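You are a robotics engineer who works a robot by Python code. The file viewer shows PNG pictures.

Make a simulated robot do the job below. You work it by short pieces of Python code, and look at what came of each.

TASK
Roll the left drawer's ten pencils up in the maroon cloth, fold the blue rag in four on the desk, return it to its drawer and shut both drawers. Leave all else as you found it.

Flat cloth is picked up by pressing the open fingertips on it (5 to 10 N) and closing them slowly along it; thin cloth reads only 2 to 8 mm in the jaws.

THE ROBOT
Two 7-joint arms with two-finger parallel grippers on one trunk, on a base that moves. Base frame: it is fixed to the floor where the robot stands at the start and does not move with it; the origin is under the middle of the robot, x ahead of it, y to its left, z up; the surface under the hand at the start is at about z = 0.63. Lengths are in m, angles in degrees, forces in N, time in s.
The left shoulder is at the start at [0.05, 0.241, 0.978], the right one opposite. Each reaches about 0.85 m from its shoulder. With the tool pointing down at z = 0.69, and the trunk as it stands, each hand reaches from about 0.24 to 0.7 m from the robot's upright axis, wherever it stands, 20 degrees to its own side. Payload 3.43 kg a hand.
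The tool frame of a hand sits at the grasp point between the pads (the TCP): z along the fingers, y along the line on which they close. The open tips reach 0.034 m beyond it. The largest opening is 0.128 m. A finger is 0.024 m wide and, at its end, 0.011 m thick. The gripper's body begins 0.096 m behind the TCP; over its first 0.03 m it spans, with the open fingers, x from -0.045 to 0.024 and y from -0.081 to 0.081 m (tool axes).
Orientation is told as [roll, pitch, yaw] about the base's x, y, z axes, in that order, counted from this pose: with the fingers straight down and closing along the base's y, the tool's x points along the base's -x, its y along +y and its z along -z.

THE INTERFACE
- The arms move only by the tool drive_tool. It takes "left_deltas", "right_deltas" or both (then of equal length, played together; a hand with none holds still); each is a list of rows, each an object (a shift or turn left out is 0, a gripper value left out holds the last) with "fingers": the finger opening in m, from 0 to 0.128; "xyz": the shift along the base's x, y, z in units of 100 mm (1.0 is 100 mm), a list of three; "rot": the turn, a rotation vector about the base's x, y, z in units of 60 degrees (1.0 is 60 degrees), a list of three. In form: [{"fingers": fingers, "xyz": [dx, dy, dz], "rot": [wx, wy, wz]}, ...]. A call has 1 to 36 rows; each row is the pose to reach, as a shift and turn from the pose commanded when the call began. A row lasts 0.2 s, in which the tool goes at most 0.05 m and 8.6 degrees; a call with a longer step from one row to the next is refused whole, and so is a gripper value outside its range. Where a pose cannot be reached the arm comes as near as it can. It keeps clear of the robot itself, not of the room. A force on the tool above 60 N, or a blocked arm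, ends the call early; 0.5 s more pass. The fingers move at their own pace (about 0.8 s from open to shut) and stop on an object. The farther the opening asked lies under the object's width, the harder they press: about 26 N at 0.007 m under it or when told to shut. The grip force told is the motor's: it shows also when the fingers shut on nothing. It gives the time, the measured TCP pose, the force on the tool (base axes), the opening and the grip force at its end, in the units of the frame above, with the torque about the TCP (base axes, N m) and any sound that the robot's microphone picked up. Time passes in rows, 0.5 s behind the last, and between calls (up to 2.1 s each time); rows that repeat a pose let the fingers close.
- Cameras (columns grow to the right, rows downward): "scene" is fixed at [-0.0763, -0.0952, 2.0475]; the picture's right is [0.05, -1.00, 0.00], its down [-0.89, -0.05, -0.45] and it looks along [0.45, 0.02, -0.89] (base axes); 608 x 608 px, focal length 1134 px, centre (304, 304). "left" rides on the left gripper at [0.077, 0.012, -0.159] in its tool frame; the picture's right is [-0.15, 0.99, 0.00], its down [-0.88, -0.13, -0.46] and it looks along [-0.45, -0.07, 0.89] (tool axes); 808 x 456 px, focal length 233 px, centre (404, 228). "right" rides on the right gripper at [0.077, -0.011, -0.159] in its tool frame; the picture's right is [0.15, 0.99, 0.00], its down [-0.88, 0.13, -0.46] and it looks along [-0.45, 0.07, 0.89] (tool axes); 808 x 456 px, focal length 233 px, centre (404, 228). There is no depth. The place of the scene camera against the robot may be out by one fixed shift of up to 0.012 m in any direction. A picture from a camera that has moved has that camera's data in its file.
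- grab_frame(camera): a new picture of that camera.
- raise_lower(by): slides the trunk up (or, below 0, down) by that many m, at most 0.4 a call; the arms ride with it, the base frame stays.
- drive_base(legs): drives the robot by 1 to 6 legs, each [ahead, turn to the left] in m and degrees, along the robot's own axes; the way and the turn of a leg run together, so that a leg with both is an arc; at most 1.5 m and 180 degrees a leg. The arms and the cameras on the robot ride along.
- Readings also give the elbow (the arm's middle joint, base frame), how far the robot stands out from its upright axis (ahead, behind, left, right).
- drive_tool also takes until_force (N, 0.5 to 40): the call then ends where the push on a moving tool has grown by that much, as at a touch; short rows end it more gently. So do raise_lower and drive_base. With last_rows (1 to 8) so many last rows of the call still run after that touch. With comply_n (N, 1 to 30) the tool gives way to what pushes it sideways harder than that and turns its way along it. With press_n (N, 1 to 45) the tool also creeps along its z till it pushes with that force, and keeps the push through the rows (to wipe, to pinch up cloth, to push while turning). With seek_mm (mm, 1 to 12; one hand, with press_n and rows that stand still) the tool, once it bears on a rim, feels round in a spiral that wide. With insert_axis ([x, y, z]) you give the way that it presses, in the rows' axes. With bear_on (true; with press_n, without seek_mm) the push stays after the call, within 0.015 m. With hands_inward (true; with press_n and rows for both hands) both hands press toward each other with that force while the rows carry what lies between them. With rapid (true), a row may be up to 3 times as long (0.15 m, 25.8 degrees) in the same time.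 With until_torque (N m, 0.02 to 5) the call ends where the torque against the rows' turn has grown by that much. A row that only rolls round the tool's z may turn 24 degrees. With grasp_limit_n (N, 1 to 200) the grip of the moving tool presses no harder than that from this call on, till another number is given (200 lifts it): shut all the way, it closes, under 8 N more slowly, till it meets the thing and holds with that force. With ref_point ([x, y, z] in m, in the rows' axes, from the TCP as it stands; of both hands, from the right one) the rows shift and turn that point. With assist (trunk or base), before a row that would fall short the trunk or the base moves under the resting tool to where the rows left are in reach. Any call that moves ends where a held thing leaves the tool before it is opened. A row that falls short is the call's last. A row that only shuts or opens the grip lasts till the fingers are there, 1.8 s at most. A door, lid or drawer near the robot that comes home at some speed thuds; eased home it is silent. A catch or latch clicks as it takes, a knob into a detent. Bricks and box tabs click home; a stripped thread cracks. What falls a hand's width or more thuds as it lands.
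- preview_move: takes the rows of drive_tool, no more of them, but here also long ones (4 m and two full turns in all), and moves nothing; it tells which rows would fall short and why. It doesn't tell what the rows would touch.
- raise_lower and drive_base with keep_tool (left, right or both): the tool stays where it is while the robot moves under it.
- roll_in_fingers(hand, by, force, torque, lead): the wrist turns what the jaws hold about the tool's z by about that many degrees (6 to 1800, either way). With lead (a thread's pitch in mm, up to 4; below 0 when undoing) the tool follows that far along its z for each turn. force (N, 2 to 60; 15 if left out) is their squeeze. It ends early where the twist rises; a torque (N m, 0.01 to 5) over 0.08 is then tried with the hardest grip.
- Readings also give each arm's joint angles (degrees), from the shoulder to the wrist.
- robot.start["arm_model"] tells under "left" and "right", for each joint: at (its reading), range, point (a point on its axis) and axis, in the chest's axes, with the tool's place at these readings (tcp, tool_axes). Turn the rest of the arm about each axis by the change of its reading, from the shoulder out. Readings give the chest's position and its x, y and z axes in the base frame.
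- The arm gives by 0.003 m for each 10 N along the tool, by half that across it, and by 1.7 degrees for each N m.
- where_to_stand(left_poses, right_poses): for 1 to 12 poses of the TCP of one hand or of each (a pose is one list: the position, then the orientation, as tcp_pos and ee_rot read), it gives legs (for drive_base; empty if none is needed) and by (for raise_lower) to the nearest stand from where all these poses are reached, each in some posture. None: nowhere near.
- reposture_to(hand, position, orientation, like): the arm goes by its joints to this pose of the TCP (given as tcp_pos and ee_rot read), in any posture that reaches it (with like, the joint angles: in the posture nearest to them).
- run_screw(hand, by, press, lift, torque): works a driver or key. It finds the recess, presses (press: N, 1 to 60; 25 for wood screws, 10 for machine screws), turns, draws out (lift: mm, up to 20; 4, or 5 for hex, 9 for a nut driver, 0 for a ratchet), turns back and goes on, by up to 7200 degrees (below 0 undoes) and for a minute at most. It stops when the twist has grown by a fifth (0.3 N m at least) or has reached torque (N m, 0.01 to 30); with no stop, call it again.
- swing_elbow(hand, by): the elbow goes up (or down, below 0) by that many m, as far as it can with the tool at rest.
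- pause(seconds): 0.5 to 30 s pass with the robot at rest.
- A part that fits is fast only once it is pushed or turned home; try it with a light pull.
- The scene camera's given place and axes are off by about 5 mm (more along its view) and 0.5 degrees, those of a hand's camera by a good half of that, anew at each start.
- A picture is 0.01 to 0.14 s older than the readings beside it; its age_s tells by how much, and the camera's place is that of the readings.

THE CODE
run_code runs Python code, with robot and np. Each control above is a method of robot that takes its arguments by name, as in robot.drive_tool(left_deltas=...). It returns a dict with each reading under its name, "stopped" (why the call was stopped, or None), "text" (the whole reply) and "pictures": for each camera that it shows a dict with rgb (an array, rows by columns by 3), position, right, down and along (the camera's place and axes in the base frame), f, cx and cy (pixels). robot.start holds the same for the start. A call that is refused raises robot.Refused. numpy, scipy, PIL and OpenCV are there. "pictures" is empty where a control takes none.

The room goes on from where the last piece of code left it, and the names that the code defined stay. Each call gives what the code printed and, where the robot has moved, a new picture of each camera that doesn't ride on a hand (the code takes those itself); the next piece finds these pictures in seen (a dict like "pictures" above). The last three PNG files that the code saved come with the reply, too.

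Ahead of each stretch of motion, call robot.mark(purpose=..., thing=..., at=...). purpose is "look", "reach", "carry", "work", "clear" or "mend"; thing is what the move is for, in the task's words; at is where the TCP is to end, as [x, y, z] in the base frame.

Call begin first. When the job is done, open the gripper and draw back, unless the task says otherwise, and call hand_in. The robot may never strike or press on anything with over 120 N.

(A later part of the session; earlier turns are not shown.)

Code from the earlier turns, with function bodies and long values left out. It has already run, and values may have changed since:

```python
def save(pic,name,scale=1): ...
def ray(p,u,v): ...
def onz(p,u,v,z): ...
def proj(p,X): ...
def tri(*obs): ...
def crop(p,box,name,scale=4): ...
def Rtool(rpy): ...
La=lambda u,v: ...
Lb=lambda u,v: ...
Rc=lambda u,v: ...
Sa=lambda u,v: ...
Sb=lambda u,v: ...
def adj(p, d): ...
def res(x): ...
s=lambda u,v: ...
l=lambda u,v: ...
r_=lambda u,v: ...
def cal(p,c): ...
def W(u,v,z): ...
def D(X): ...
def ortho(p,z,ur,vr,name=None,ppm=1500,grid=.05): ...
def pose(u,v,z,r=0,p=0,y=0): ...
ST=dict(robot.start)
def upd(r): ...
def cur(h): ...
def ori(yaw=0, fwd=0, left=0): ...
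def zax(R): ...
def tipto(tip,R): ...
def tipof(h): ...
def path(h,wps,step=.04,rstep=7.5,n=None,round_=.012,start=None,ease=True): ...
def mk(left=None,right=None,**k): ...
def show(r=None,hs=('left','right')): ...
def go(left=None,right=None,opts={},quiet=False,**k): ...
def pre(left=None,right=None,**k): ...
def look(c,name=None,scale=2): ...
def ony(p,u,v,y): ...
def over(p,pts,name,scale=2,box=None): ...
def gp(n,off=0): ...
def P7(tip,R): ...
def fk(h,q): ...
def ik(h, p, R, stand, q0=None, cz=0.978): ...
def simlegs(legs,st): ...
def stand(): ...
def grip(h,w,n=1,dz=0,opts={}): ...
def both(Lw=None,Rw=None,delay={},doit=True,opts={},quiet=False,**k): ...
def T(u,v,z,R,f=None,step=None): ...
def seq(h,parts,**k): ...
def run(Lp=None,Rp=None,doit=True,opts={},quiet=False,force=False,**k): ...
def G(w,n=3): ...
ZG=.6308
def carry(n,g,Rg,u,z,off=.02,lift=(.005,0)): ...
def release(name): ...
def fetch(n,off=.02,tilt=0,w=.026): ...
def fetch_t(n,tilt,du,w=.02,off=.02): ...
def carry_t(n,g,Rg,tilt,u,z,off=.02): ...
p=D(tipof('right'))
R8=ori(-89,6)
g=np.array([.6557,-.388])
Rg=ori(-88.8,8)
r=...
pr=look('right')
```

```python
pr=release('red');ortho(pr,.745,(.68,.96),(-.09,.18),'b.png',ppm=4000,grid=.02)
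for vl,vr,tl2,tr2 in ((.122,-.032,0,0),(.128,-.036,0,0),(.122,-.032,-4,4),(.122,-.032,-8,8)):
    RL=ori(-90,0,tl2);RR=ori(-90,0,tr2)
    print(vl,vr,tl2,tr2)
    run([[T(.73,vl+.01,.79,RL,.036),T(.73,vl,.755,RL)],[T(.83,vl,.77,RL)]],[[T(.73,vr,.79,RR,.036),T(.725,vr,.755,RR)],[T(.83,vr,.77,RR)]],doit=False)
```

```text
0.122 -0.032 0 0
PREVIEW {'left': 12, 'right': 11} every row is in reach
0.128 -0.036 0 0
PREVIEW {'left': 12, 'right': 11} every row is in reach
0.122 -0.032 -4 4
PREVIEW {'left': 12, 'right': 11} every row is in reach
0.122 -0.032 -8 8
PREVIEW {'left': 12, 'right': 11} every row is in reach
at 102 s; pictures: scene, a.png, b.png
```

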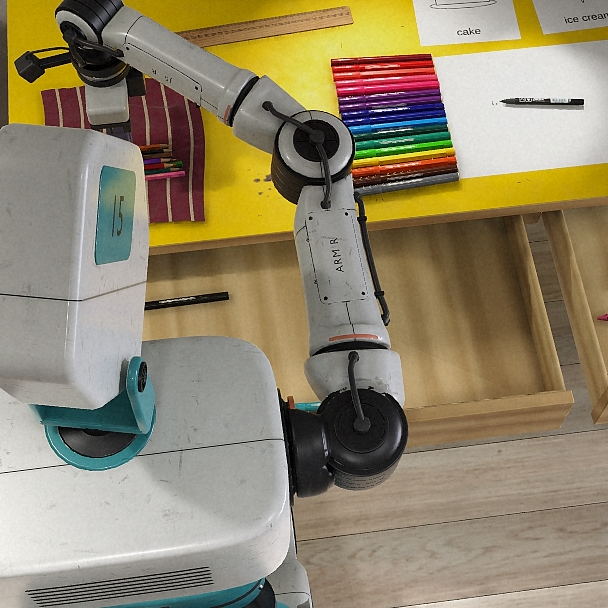

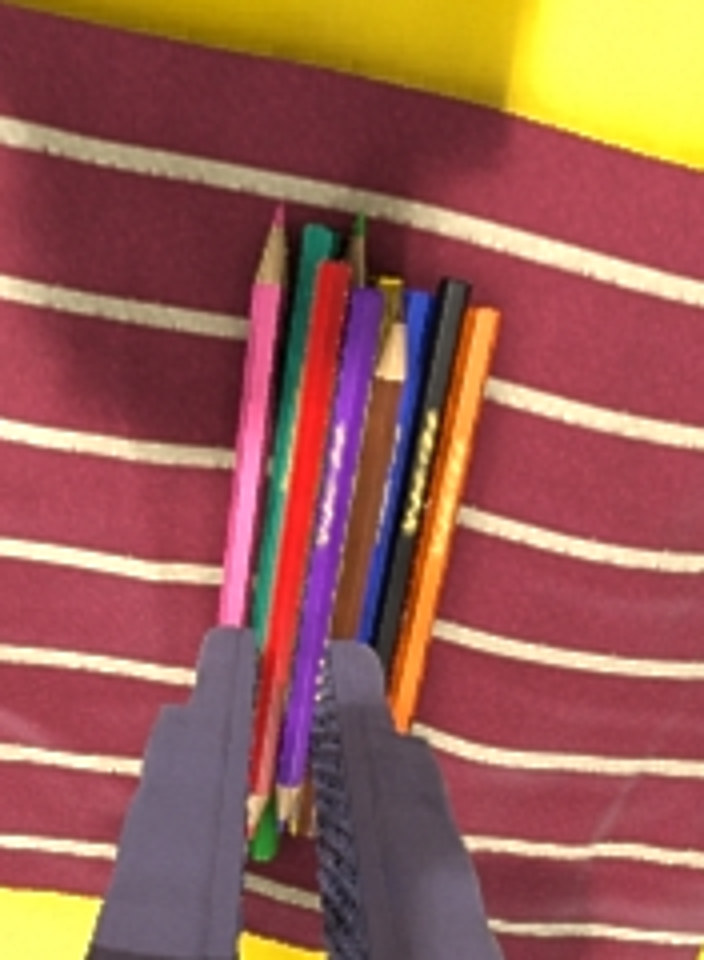

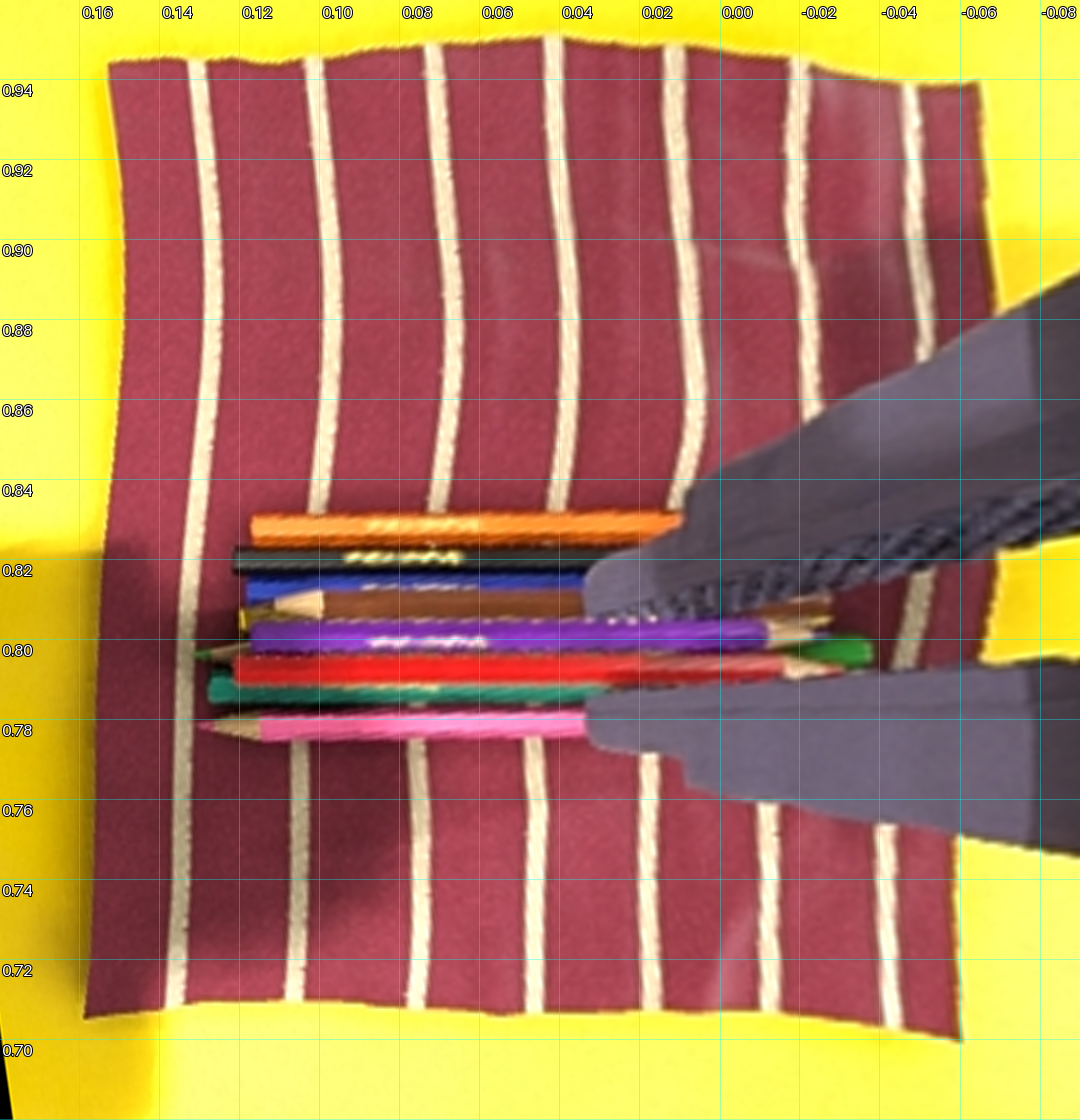

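```python
RL=ori(-90,0,-3);RR=ori(-90,0,3);VL,VR=.122,-.032
robot.mark(purpose='reach',thing='maroon cloth, near edge',at=tipto(W(.727,VR,.742),RR).tolist())
r=run([[T(.725,.20,.805,RL,.036),T(.731,VL+.004,.78,RL),T(.731,VL,.758,RL),T(.731,VL,.7425,RL,None,.008)]],
      [[T(.74,VR+.01,.785,RR,.036,.03),T(.727,VR,.758,RR,None,.02),T(.727,VR,.7425,RR,None,.008)]],round_=.006)
pl=look('left');pr=look('right');crop(pl,(294,70,614,300),'l.png',4);crop(pr,(294,0,614,300),'r.png',4)
```

```text
left tip(uvz) [0.7311 0.1222 0.7424] rot [0.1, -3.0, -79.8] F [0.0, 1.0, 2.6] w 0.0364 g 0.1 elbow [0.502, 0.489, 0.976] q [89.4, 23.0, -82.8, 86.8, 90.3, -94.2, -26.2]
right tip(uvz) [ 0.7265 -0.0323  0.742 ] rot [0.3, 3.1, -80.2] F [-0.8, -1.6, 0.8] w 0.0356 g 0.1 elbow [0.622, -0.202, 0.984] q [91.2, 25.6, -85.3, 89.6, -87.9, 92.3, -25.5]
["left joints allow a turn about the tool's z of: [140.0, -200.0]", "right joints allow a turn about the tool's z of: [200.0, -140.0]"] t 104.2 base [0.2231, 0.0904, 10.4] chest z 0.9764
at 105 s; pictures: scene, l.png, r.png
```

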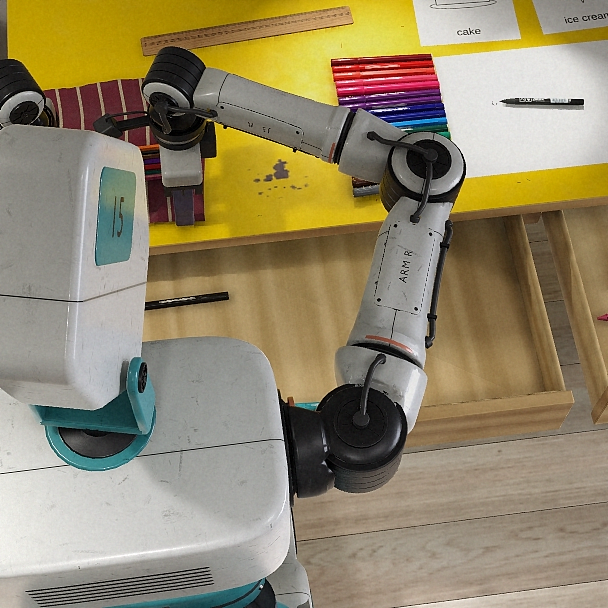

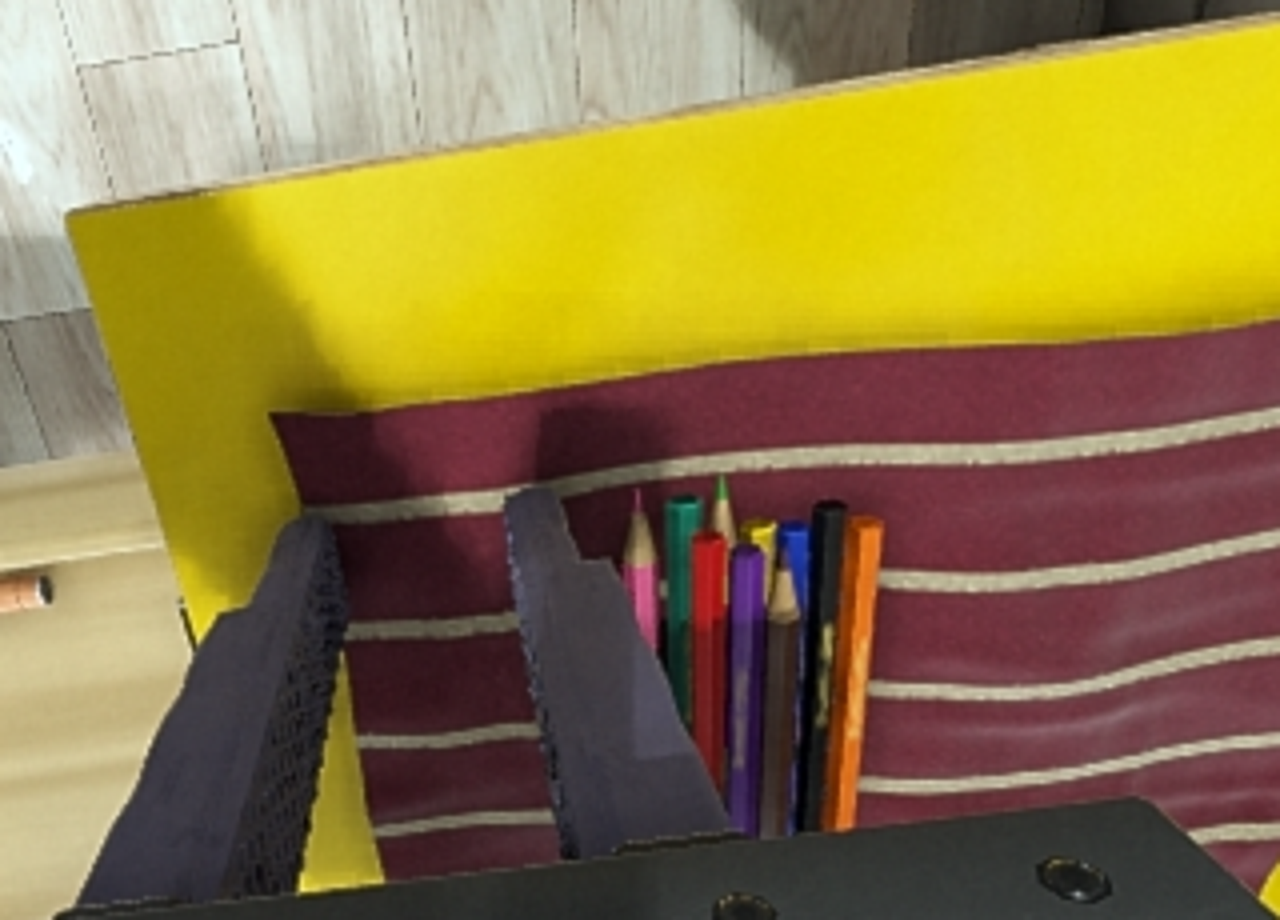

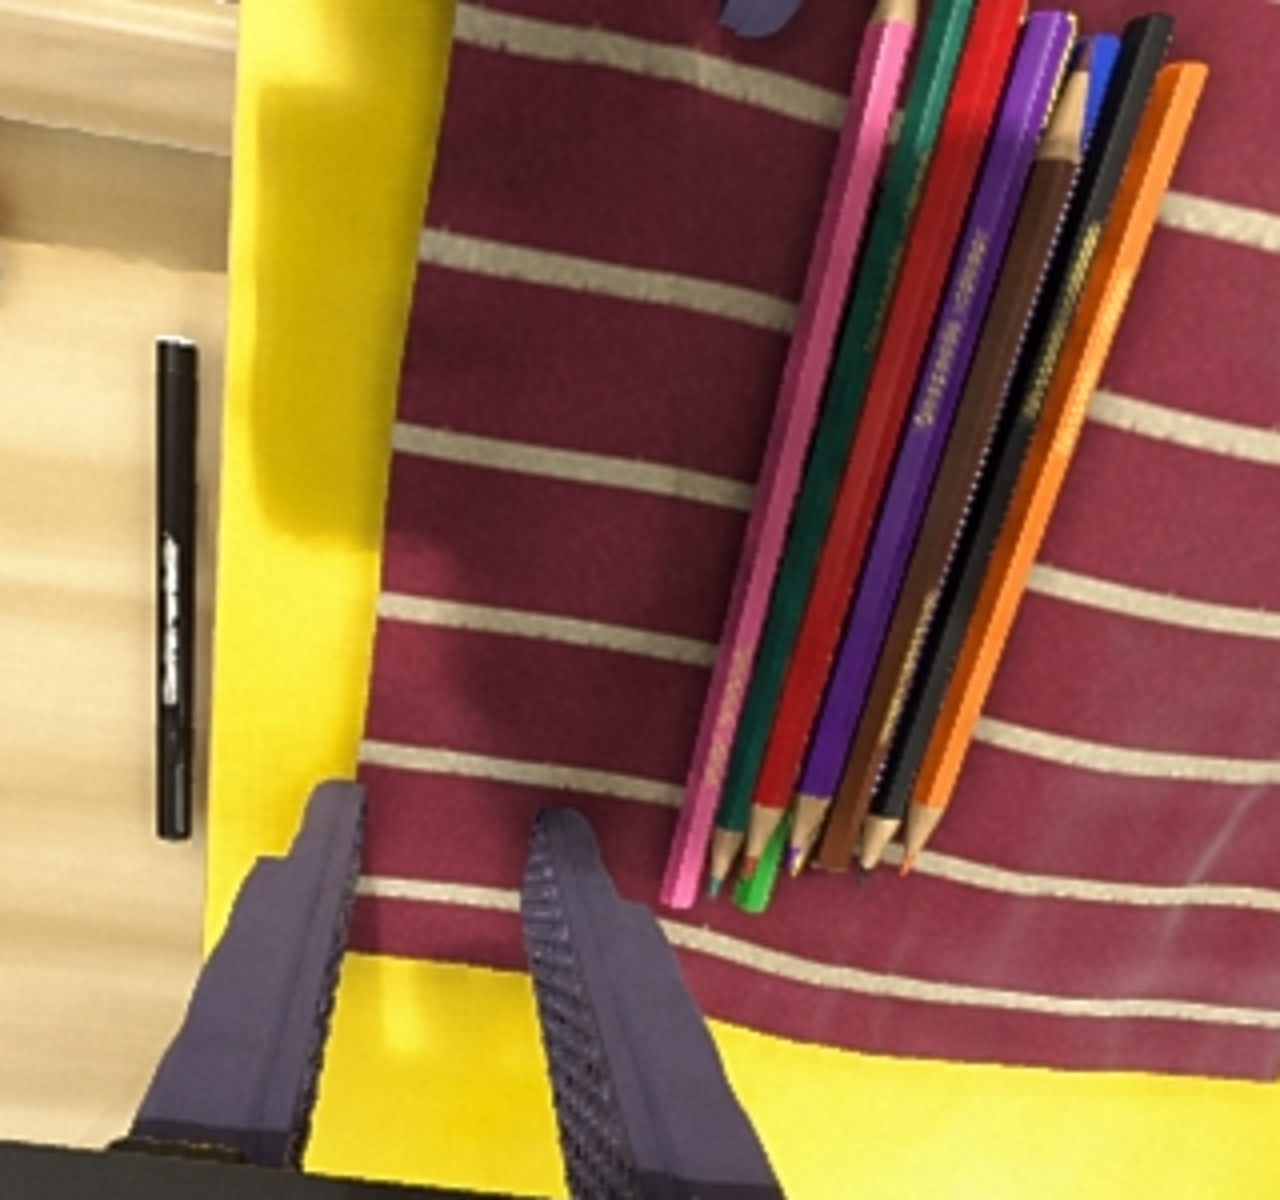

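```python
def pinch(hands,w0,n=7,dw=.004,pre_=3,shift=None,opts={}):
    ws=list(np.arange(w0-dw,0.001,-dw).round(4))+[0,0]
    rows=[{'xyz':[0,0,0]}]*pre_+[{'xyz':(np.zeros(3) if shift is None else np.asarray(shift)*(w0-w)/w0*10).round(5).tolist(),'fingers':float(w)} for w in ws]
    r=upd(robot.drive_tool(**{h+'_deltas':rows for h in hands},press_n=n,**opts));show(r,hands);return r
robot.mark(purpose='work',thing='maroon cloth',at=tipto(W(.727,VR,.741),RR).tolist())
r=pinch(['left','right'],.036)
pl=look('left');pr=look('right');crop(pl,(294,70,614,300),'l.png',4);crop(pr,(294,0,614,300),'r.png',4)
```

```text
left tip(uvz) [0.7304 0.1211 0.7419] rot [0.4, -3.1, -80.1] F [1.0, -0.4, 6.6] w 0.0056 g 18.3 elbow [0.502, 0.489, 0.975] q [89.2, 22.9, -82.6, 87.1, 89.9, -94.1, -26.2]
right tip(uvz) [ 0.7269 -0.0311  0.7416] rot [0.4, 3.2, -80.3] F [-1.8, -0.2, 6.6] w 0.002 g 11.2 elbow [0.622, -0.201, 0.983] q [91.0, 25.5, -85.3, 89.4, -88.0, 92.1, -25.5]
["left joints allow a turn about the tool's z of: [140.0, -190.0]", "right joints allow a turn about the tool's z of: [200.0, -140.0]"] t 114.4 base [0.2231, 0.0904, 10.4] chest z 0.9764
at 115 s; pictures: scene, l.png, r.png
```

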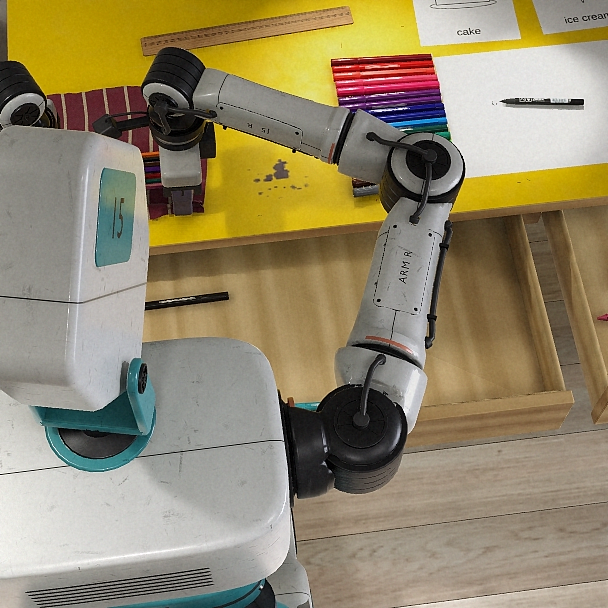

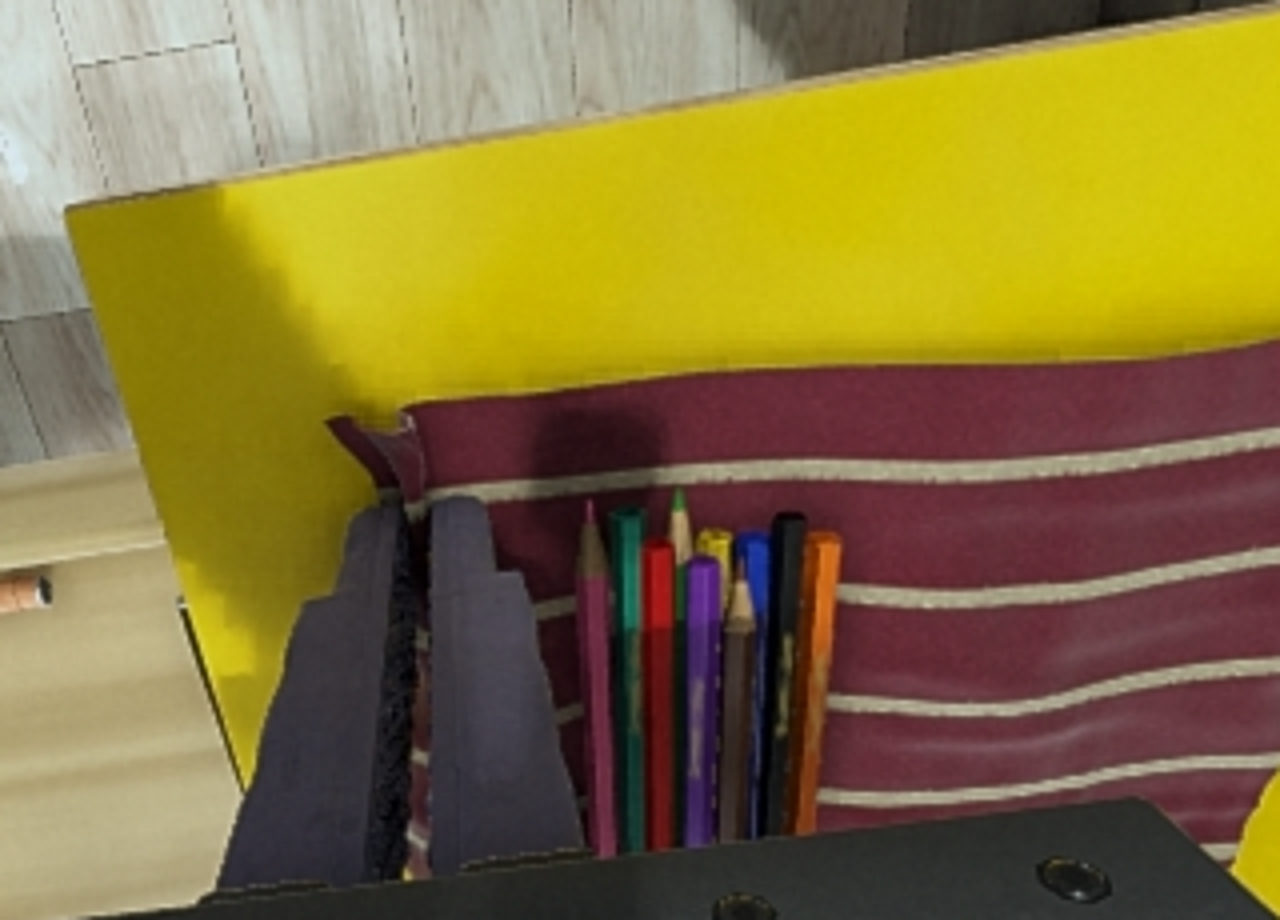

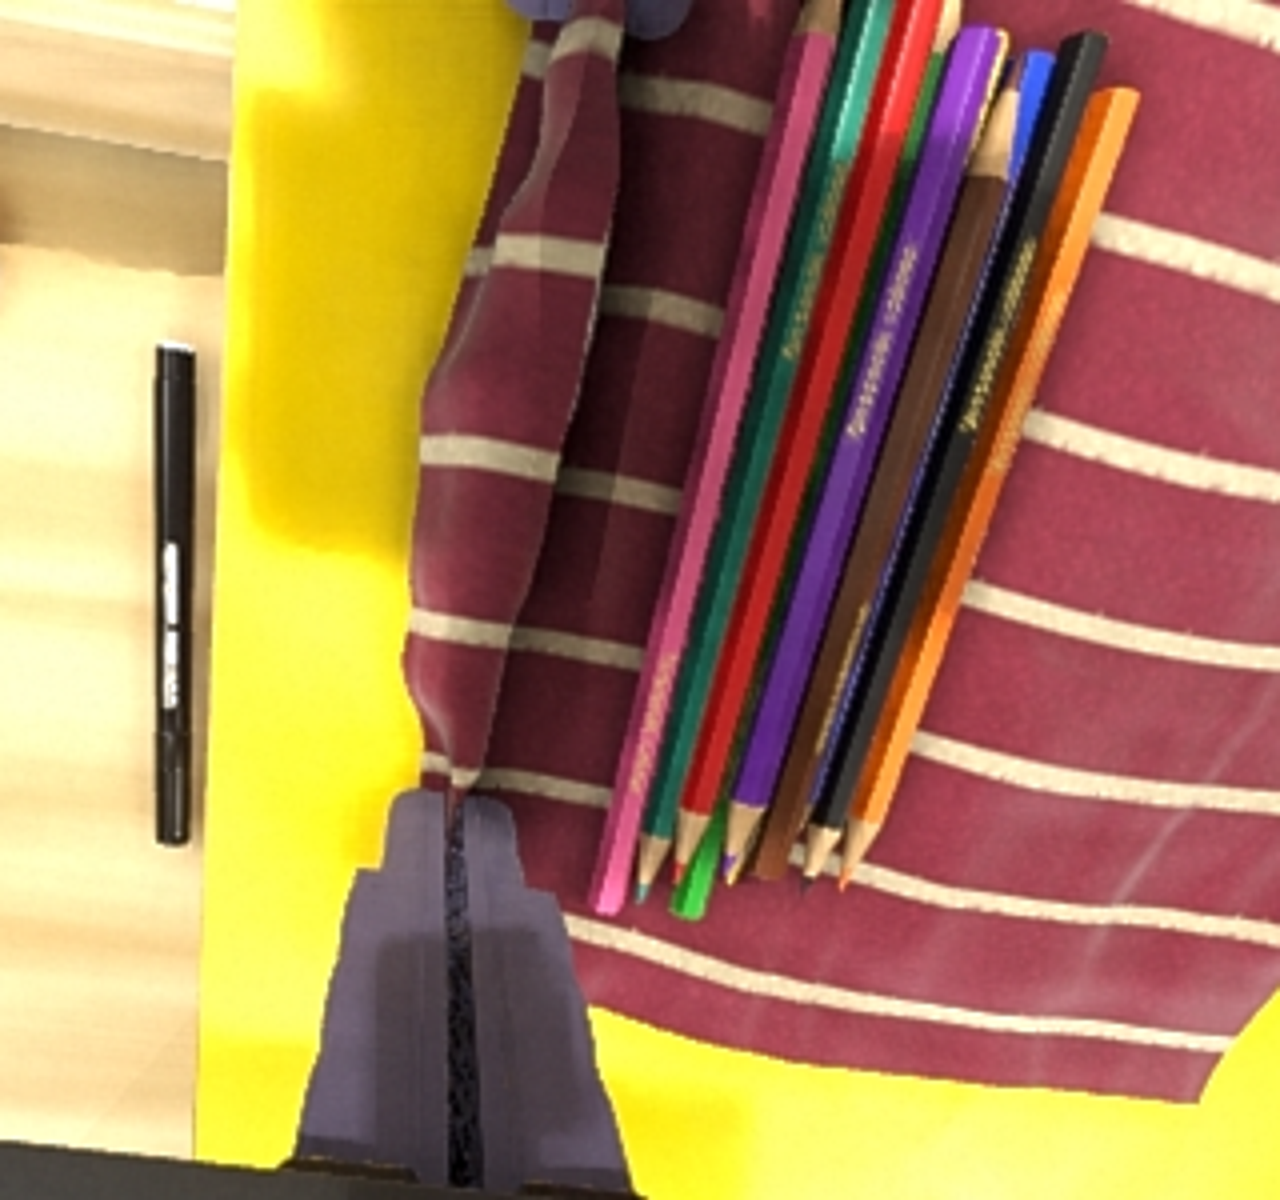

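```python
def arc(pts,vl,vr,RL,RR,dl=.002,step=.008,**k):
    return run([[T(u+dl,vl,z,RL,None,step) for u,z in pts]],[[T(u-dl,vr,z,RR,None,step) for u,z in pts]],step=step,round_=.004,**k)
robot.mark(purpose='work',thing='maroon cloth',at=tipto(W(.80,VR,.773),RR).tolist())
r=arc([(.731,.757),(.744,.772),(.765,.778),(.80,.773)],VL+.001,VR-.001,RL,RR,dl=.001)
pl=look('left');pr=look('right');crop(pl,(254,70,574,300),'l.png',4);crop(pr,(254,0,574,300),'r.png',4)
```

```text
left tip(uvz) [0.8018 0.1231 0.7697] rot [-0.3, -3.1, -80.0] F [-0.8, -1.5, 1.0] w 0.0056 g 18.6 elbow [0.523, 0.444, 0.991] q [92.2, 13.8, -81.0, 62.6, 89.8, -97.3, -41.2]
right tip(uvz) [ 0.7988 -0.0332  0.7686] rot [-0.4, 3.3, -79.8] F [-2.2, 1.7, 0.5] w 0.002 g 11.3 elbow [0.627, -0.154, 0.998] q [93.8, 16.6, -84.4, 65.3, -87.0, 95.4, -40.8]
["left joints allow a turn about the tool's z of: [130.0, -210.0]", "right joints allow a turn about the tool's z of: [210.0, -130.0]"] t 117.7 base [0.2231, 0.0904, 10.4] chest z 0.9764
at 118 s; pictures: scene, l.png, r.png
```

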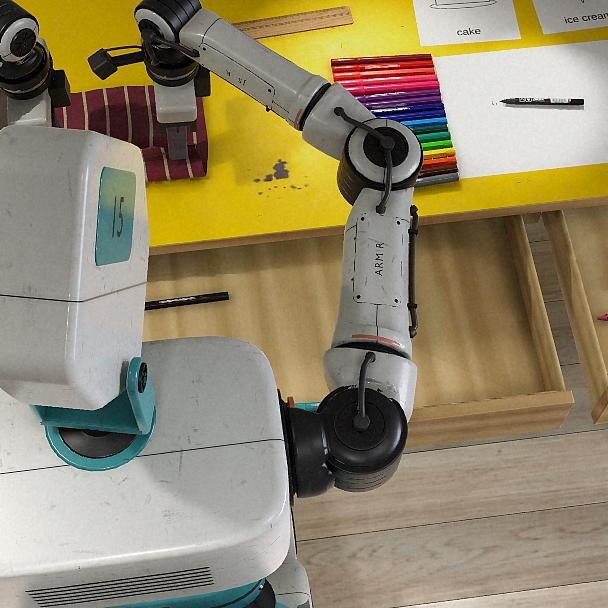

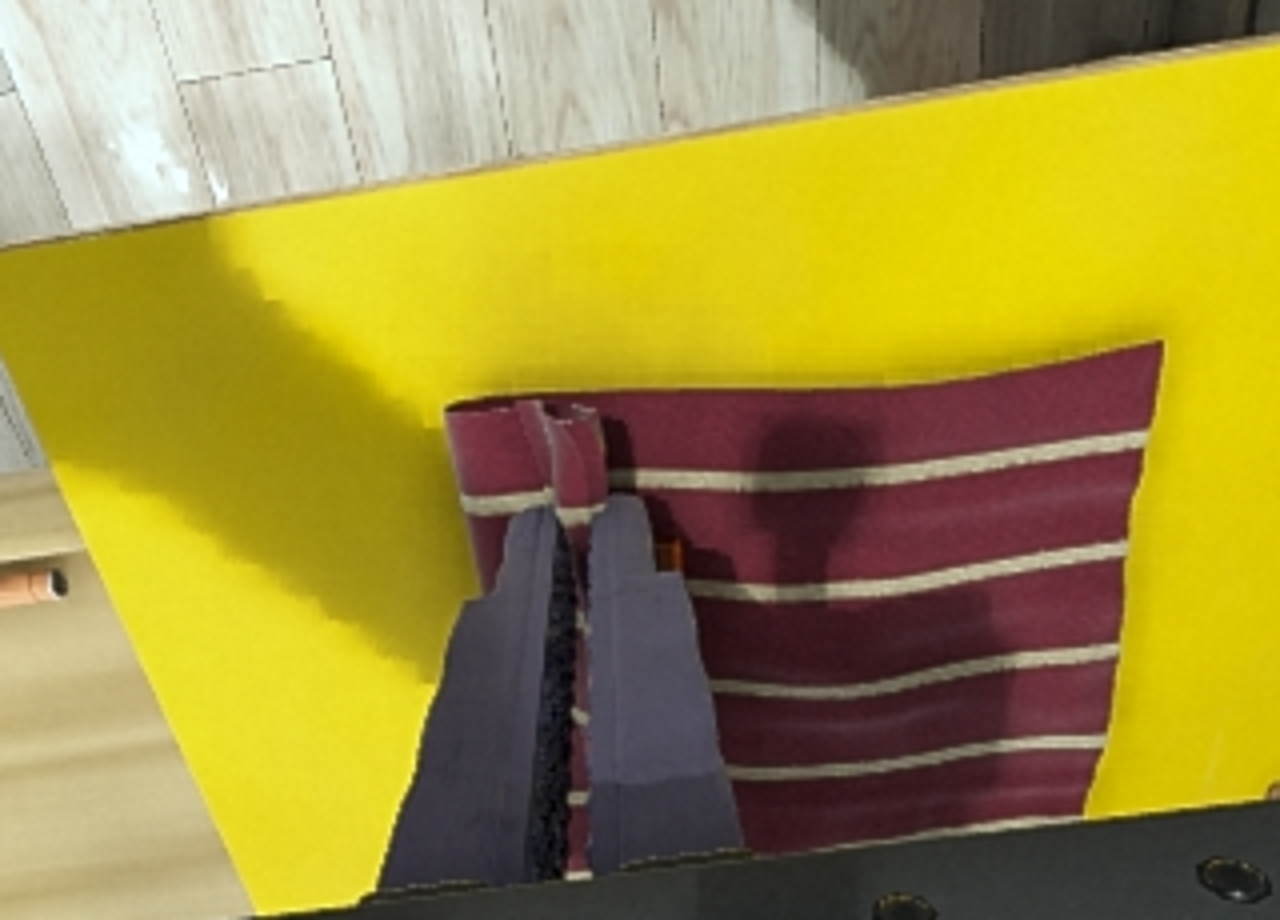

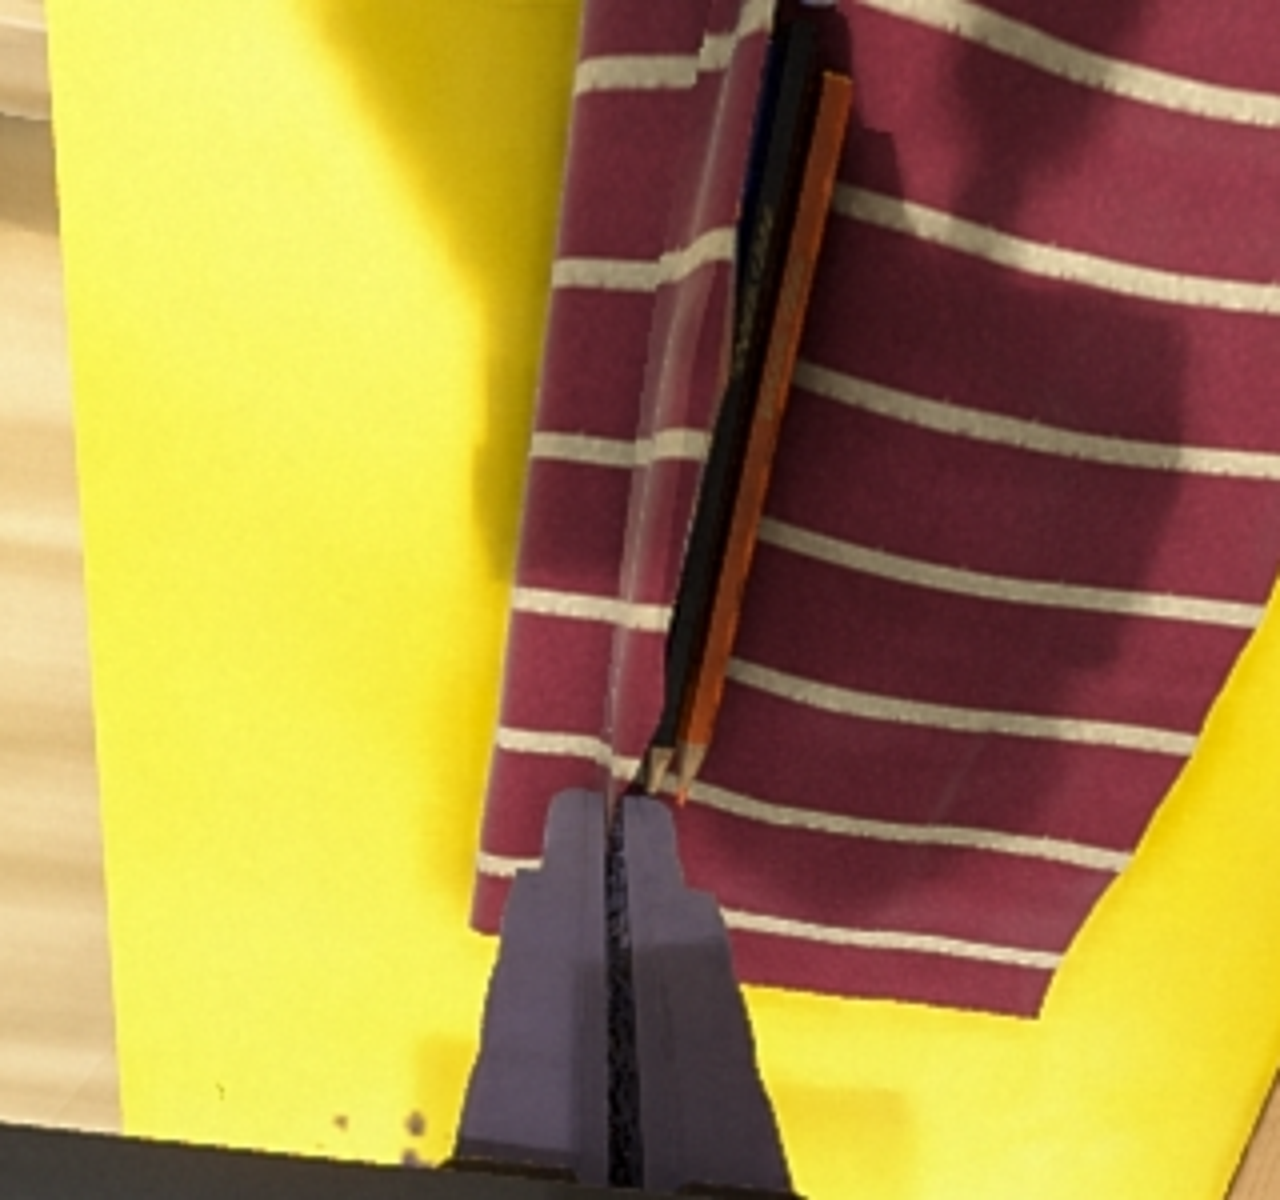

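```python
ortho(pr,.7485,(.72,.96),(-.09,.12),'a.png',ppm=5000,grid=.01)
ortho(pl,.7485,(.72,.96),(.0,.18),'b.png',ppm=5000,grid=.01)
```

```text
at 118 s; pictures: a.png, b.png
```

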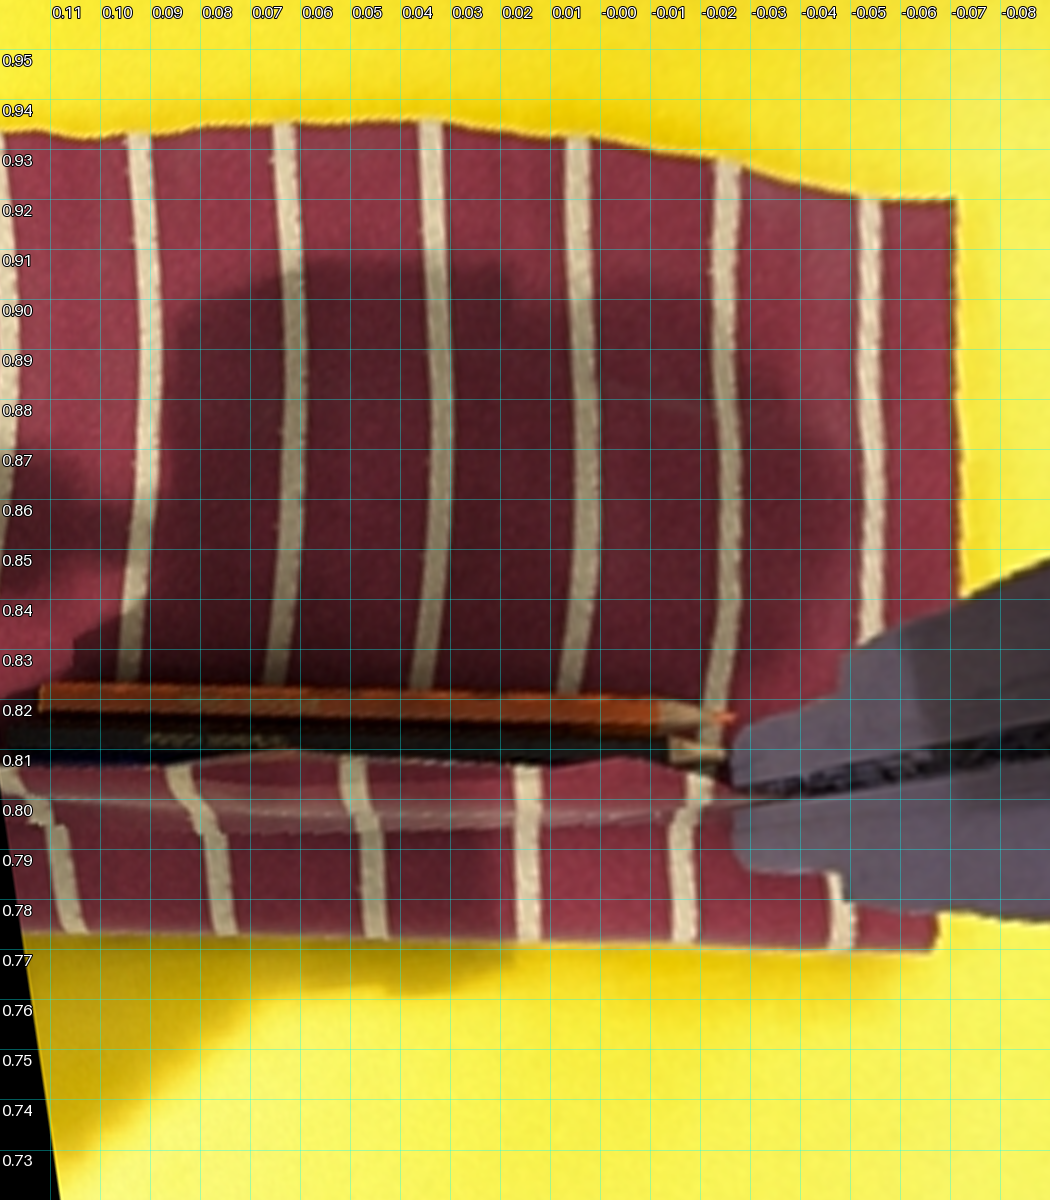

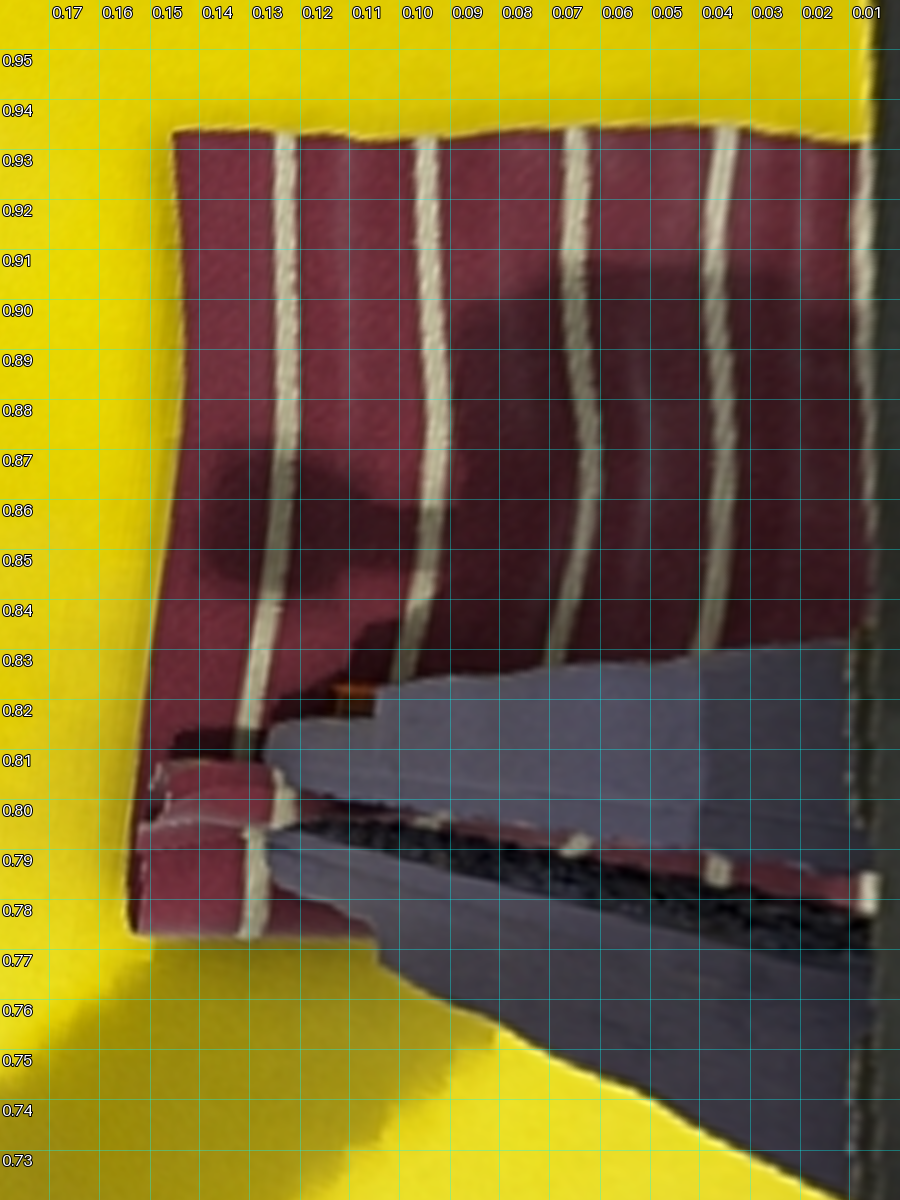

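```python
robot.mark(purpose='work',thing='maroon cloth',at=tipto(W(.835,VR,.80),RR).tolist())
def two(parts,vl,vr,RL,RR,dl=.001,**k):
    def mkp(v,R,d):
        return [p if isinstance(p,tuple) else [T(w[0]+d,v,w[1],R,w[2] if len(w)>2 else None,w[3] if len(w)>3 else .008) for w in p] for p in parts]
    return run(mkp(vl,RL,dl),mkp(vr,RR,-dl),step=.008,round_=.004,**k)
r=two([[(.813,.767)],G(.016,3),[(.817,.776),(.832,.785),(.835,.80)]],VL+.001,VR-.001,RL,RR,ease=False)
pl=look('left');pr=look('right');crop(pl,(254,70,574,300),'l.png',4);crop(pr,(254,0,574,300),'r.png',4)
```

```text
left tip(uvz) [0.8355 0.1231 0.7997] rot [0.2, -2.7, -79.6] F [-0.8, 0.3, -0.4] w 0.0156 g 0.2 elbow [0.532, 0.408, 1.015] q [96.0, 6.9, -81.7, 46.6, 90.1, -98.7, -49.5]
right tip(uvz) [ 0.8342 -0.0335  0.8003] rot [0.2, 2.5, -80.2] F [-1.5, -0.3, -1.2] w 0.016 g 0.0 elbow [0.625, -0.116, 1.019] q [97.0, 9.5, -84.3, 49.4, -87.3, 97.9, -48.9]
["left joints allow a turn about the tool's z of: [120.0, -220.0]", "right joints allow a turn about the tool's z of: [220.0, -120.0]"] t 121.0 base [0.2231, 0.0904, 10.4] chest z 0.9793
at 121 s; pictures: scene, l.png, r.png
```

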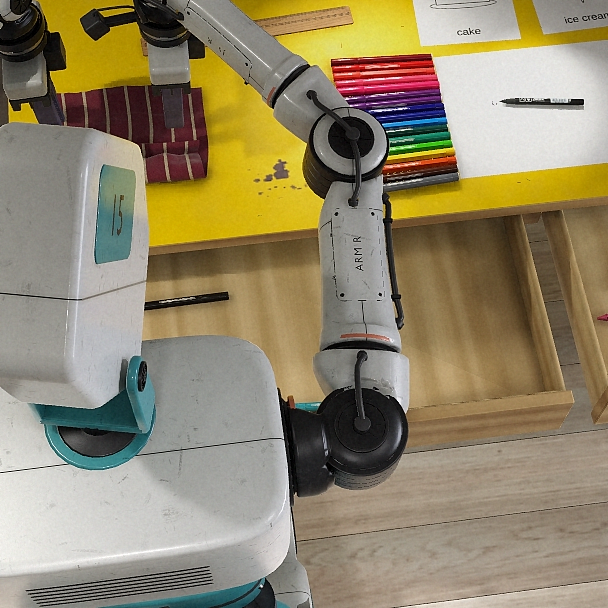

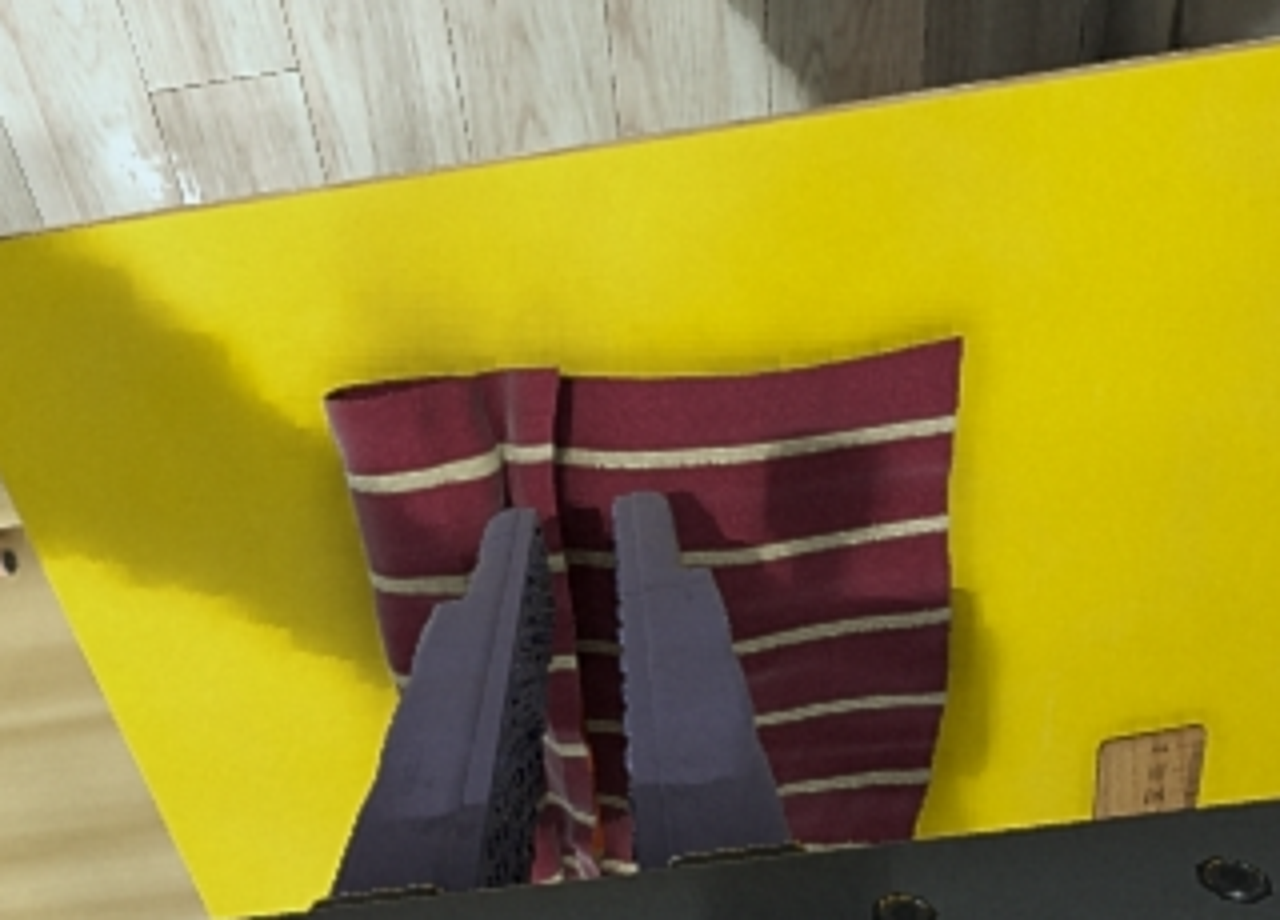

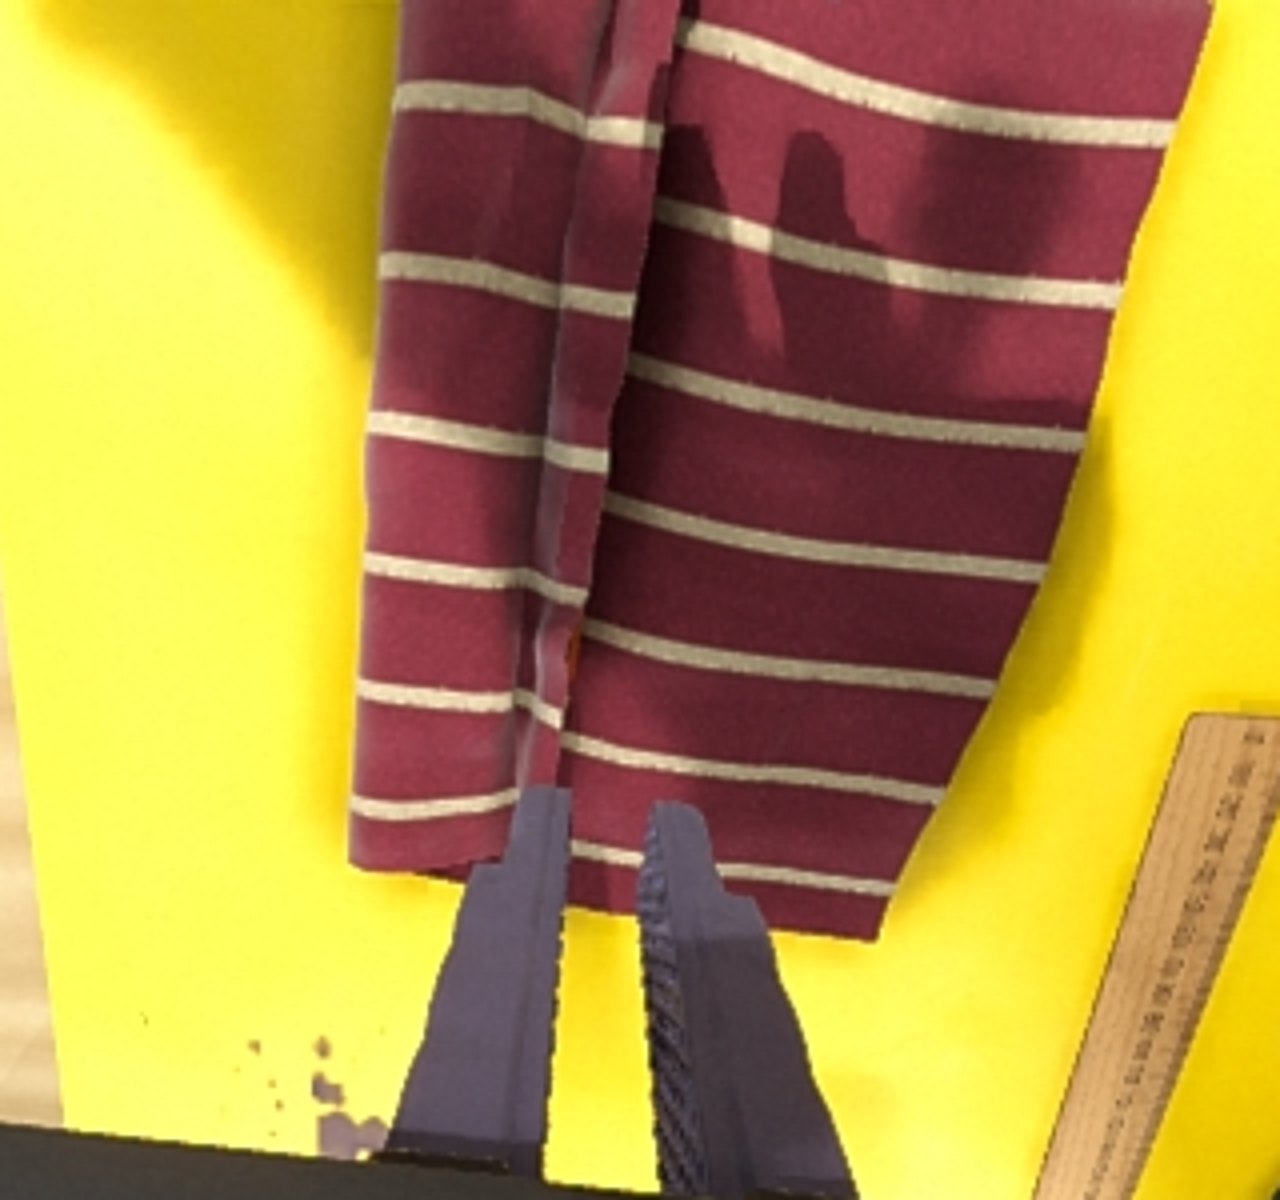

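```python
ql=lambda a,b:(pl,254+a/4,70+b/4);qr=lambda a,b:(pr,254+a/4,b/4)
for nm,a,b in (('edge2',(566,562),(660,137)),('edge3',(577,661),(634,308)),('edge4',(586,752),(608,461)),('edge5',(596,820),(586,598)),('back2',(374,582),(393,100))):
    X,e=tri(ql(*a),qr(*b));print(nm,D(X).round(4),e)
crop(pl,(320,140,440,300),'a.png',8)
ps=look('scene');crop(ps,(120,70,230,200),'b.png',9)
crop(pr,(330,100,450,240),'c.png',8)
```

```text
edge2 [0.8272 0.1032 0.7606] [0.0002, 0.0002]
edge3 [0.8261 0.0734 0.7632] [0.0005, 0.0005]
edge4 [0.8245 0.0439 0.7665] [0.0006, 0.0006]
edge5 [0.8235 0.0144 0.7628] [0.0006, 0.0006]
back2 [0.7733 0.1028 0.7565] [0.0002, 0.0002]
at 121 s; pictures: a.png, b.png, c.png
```

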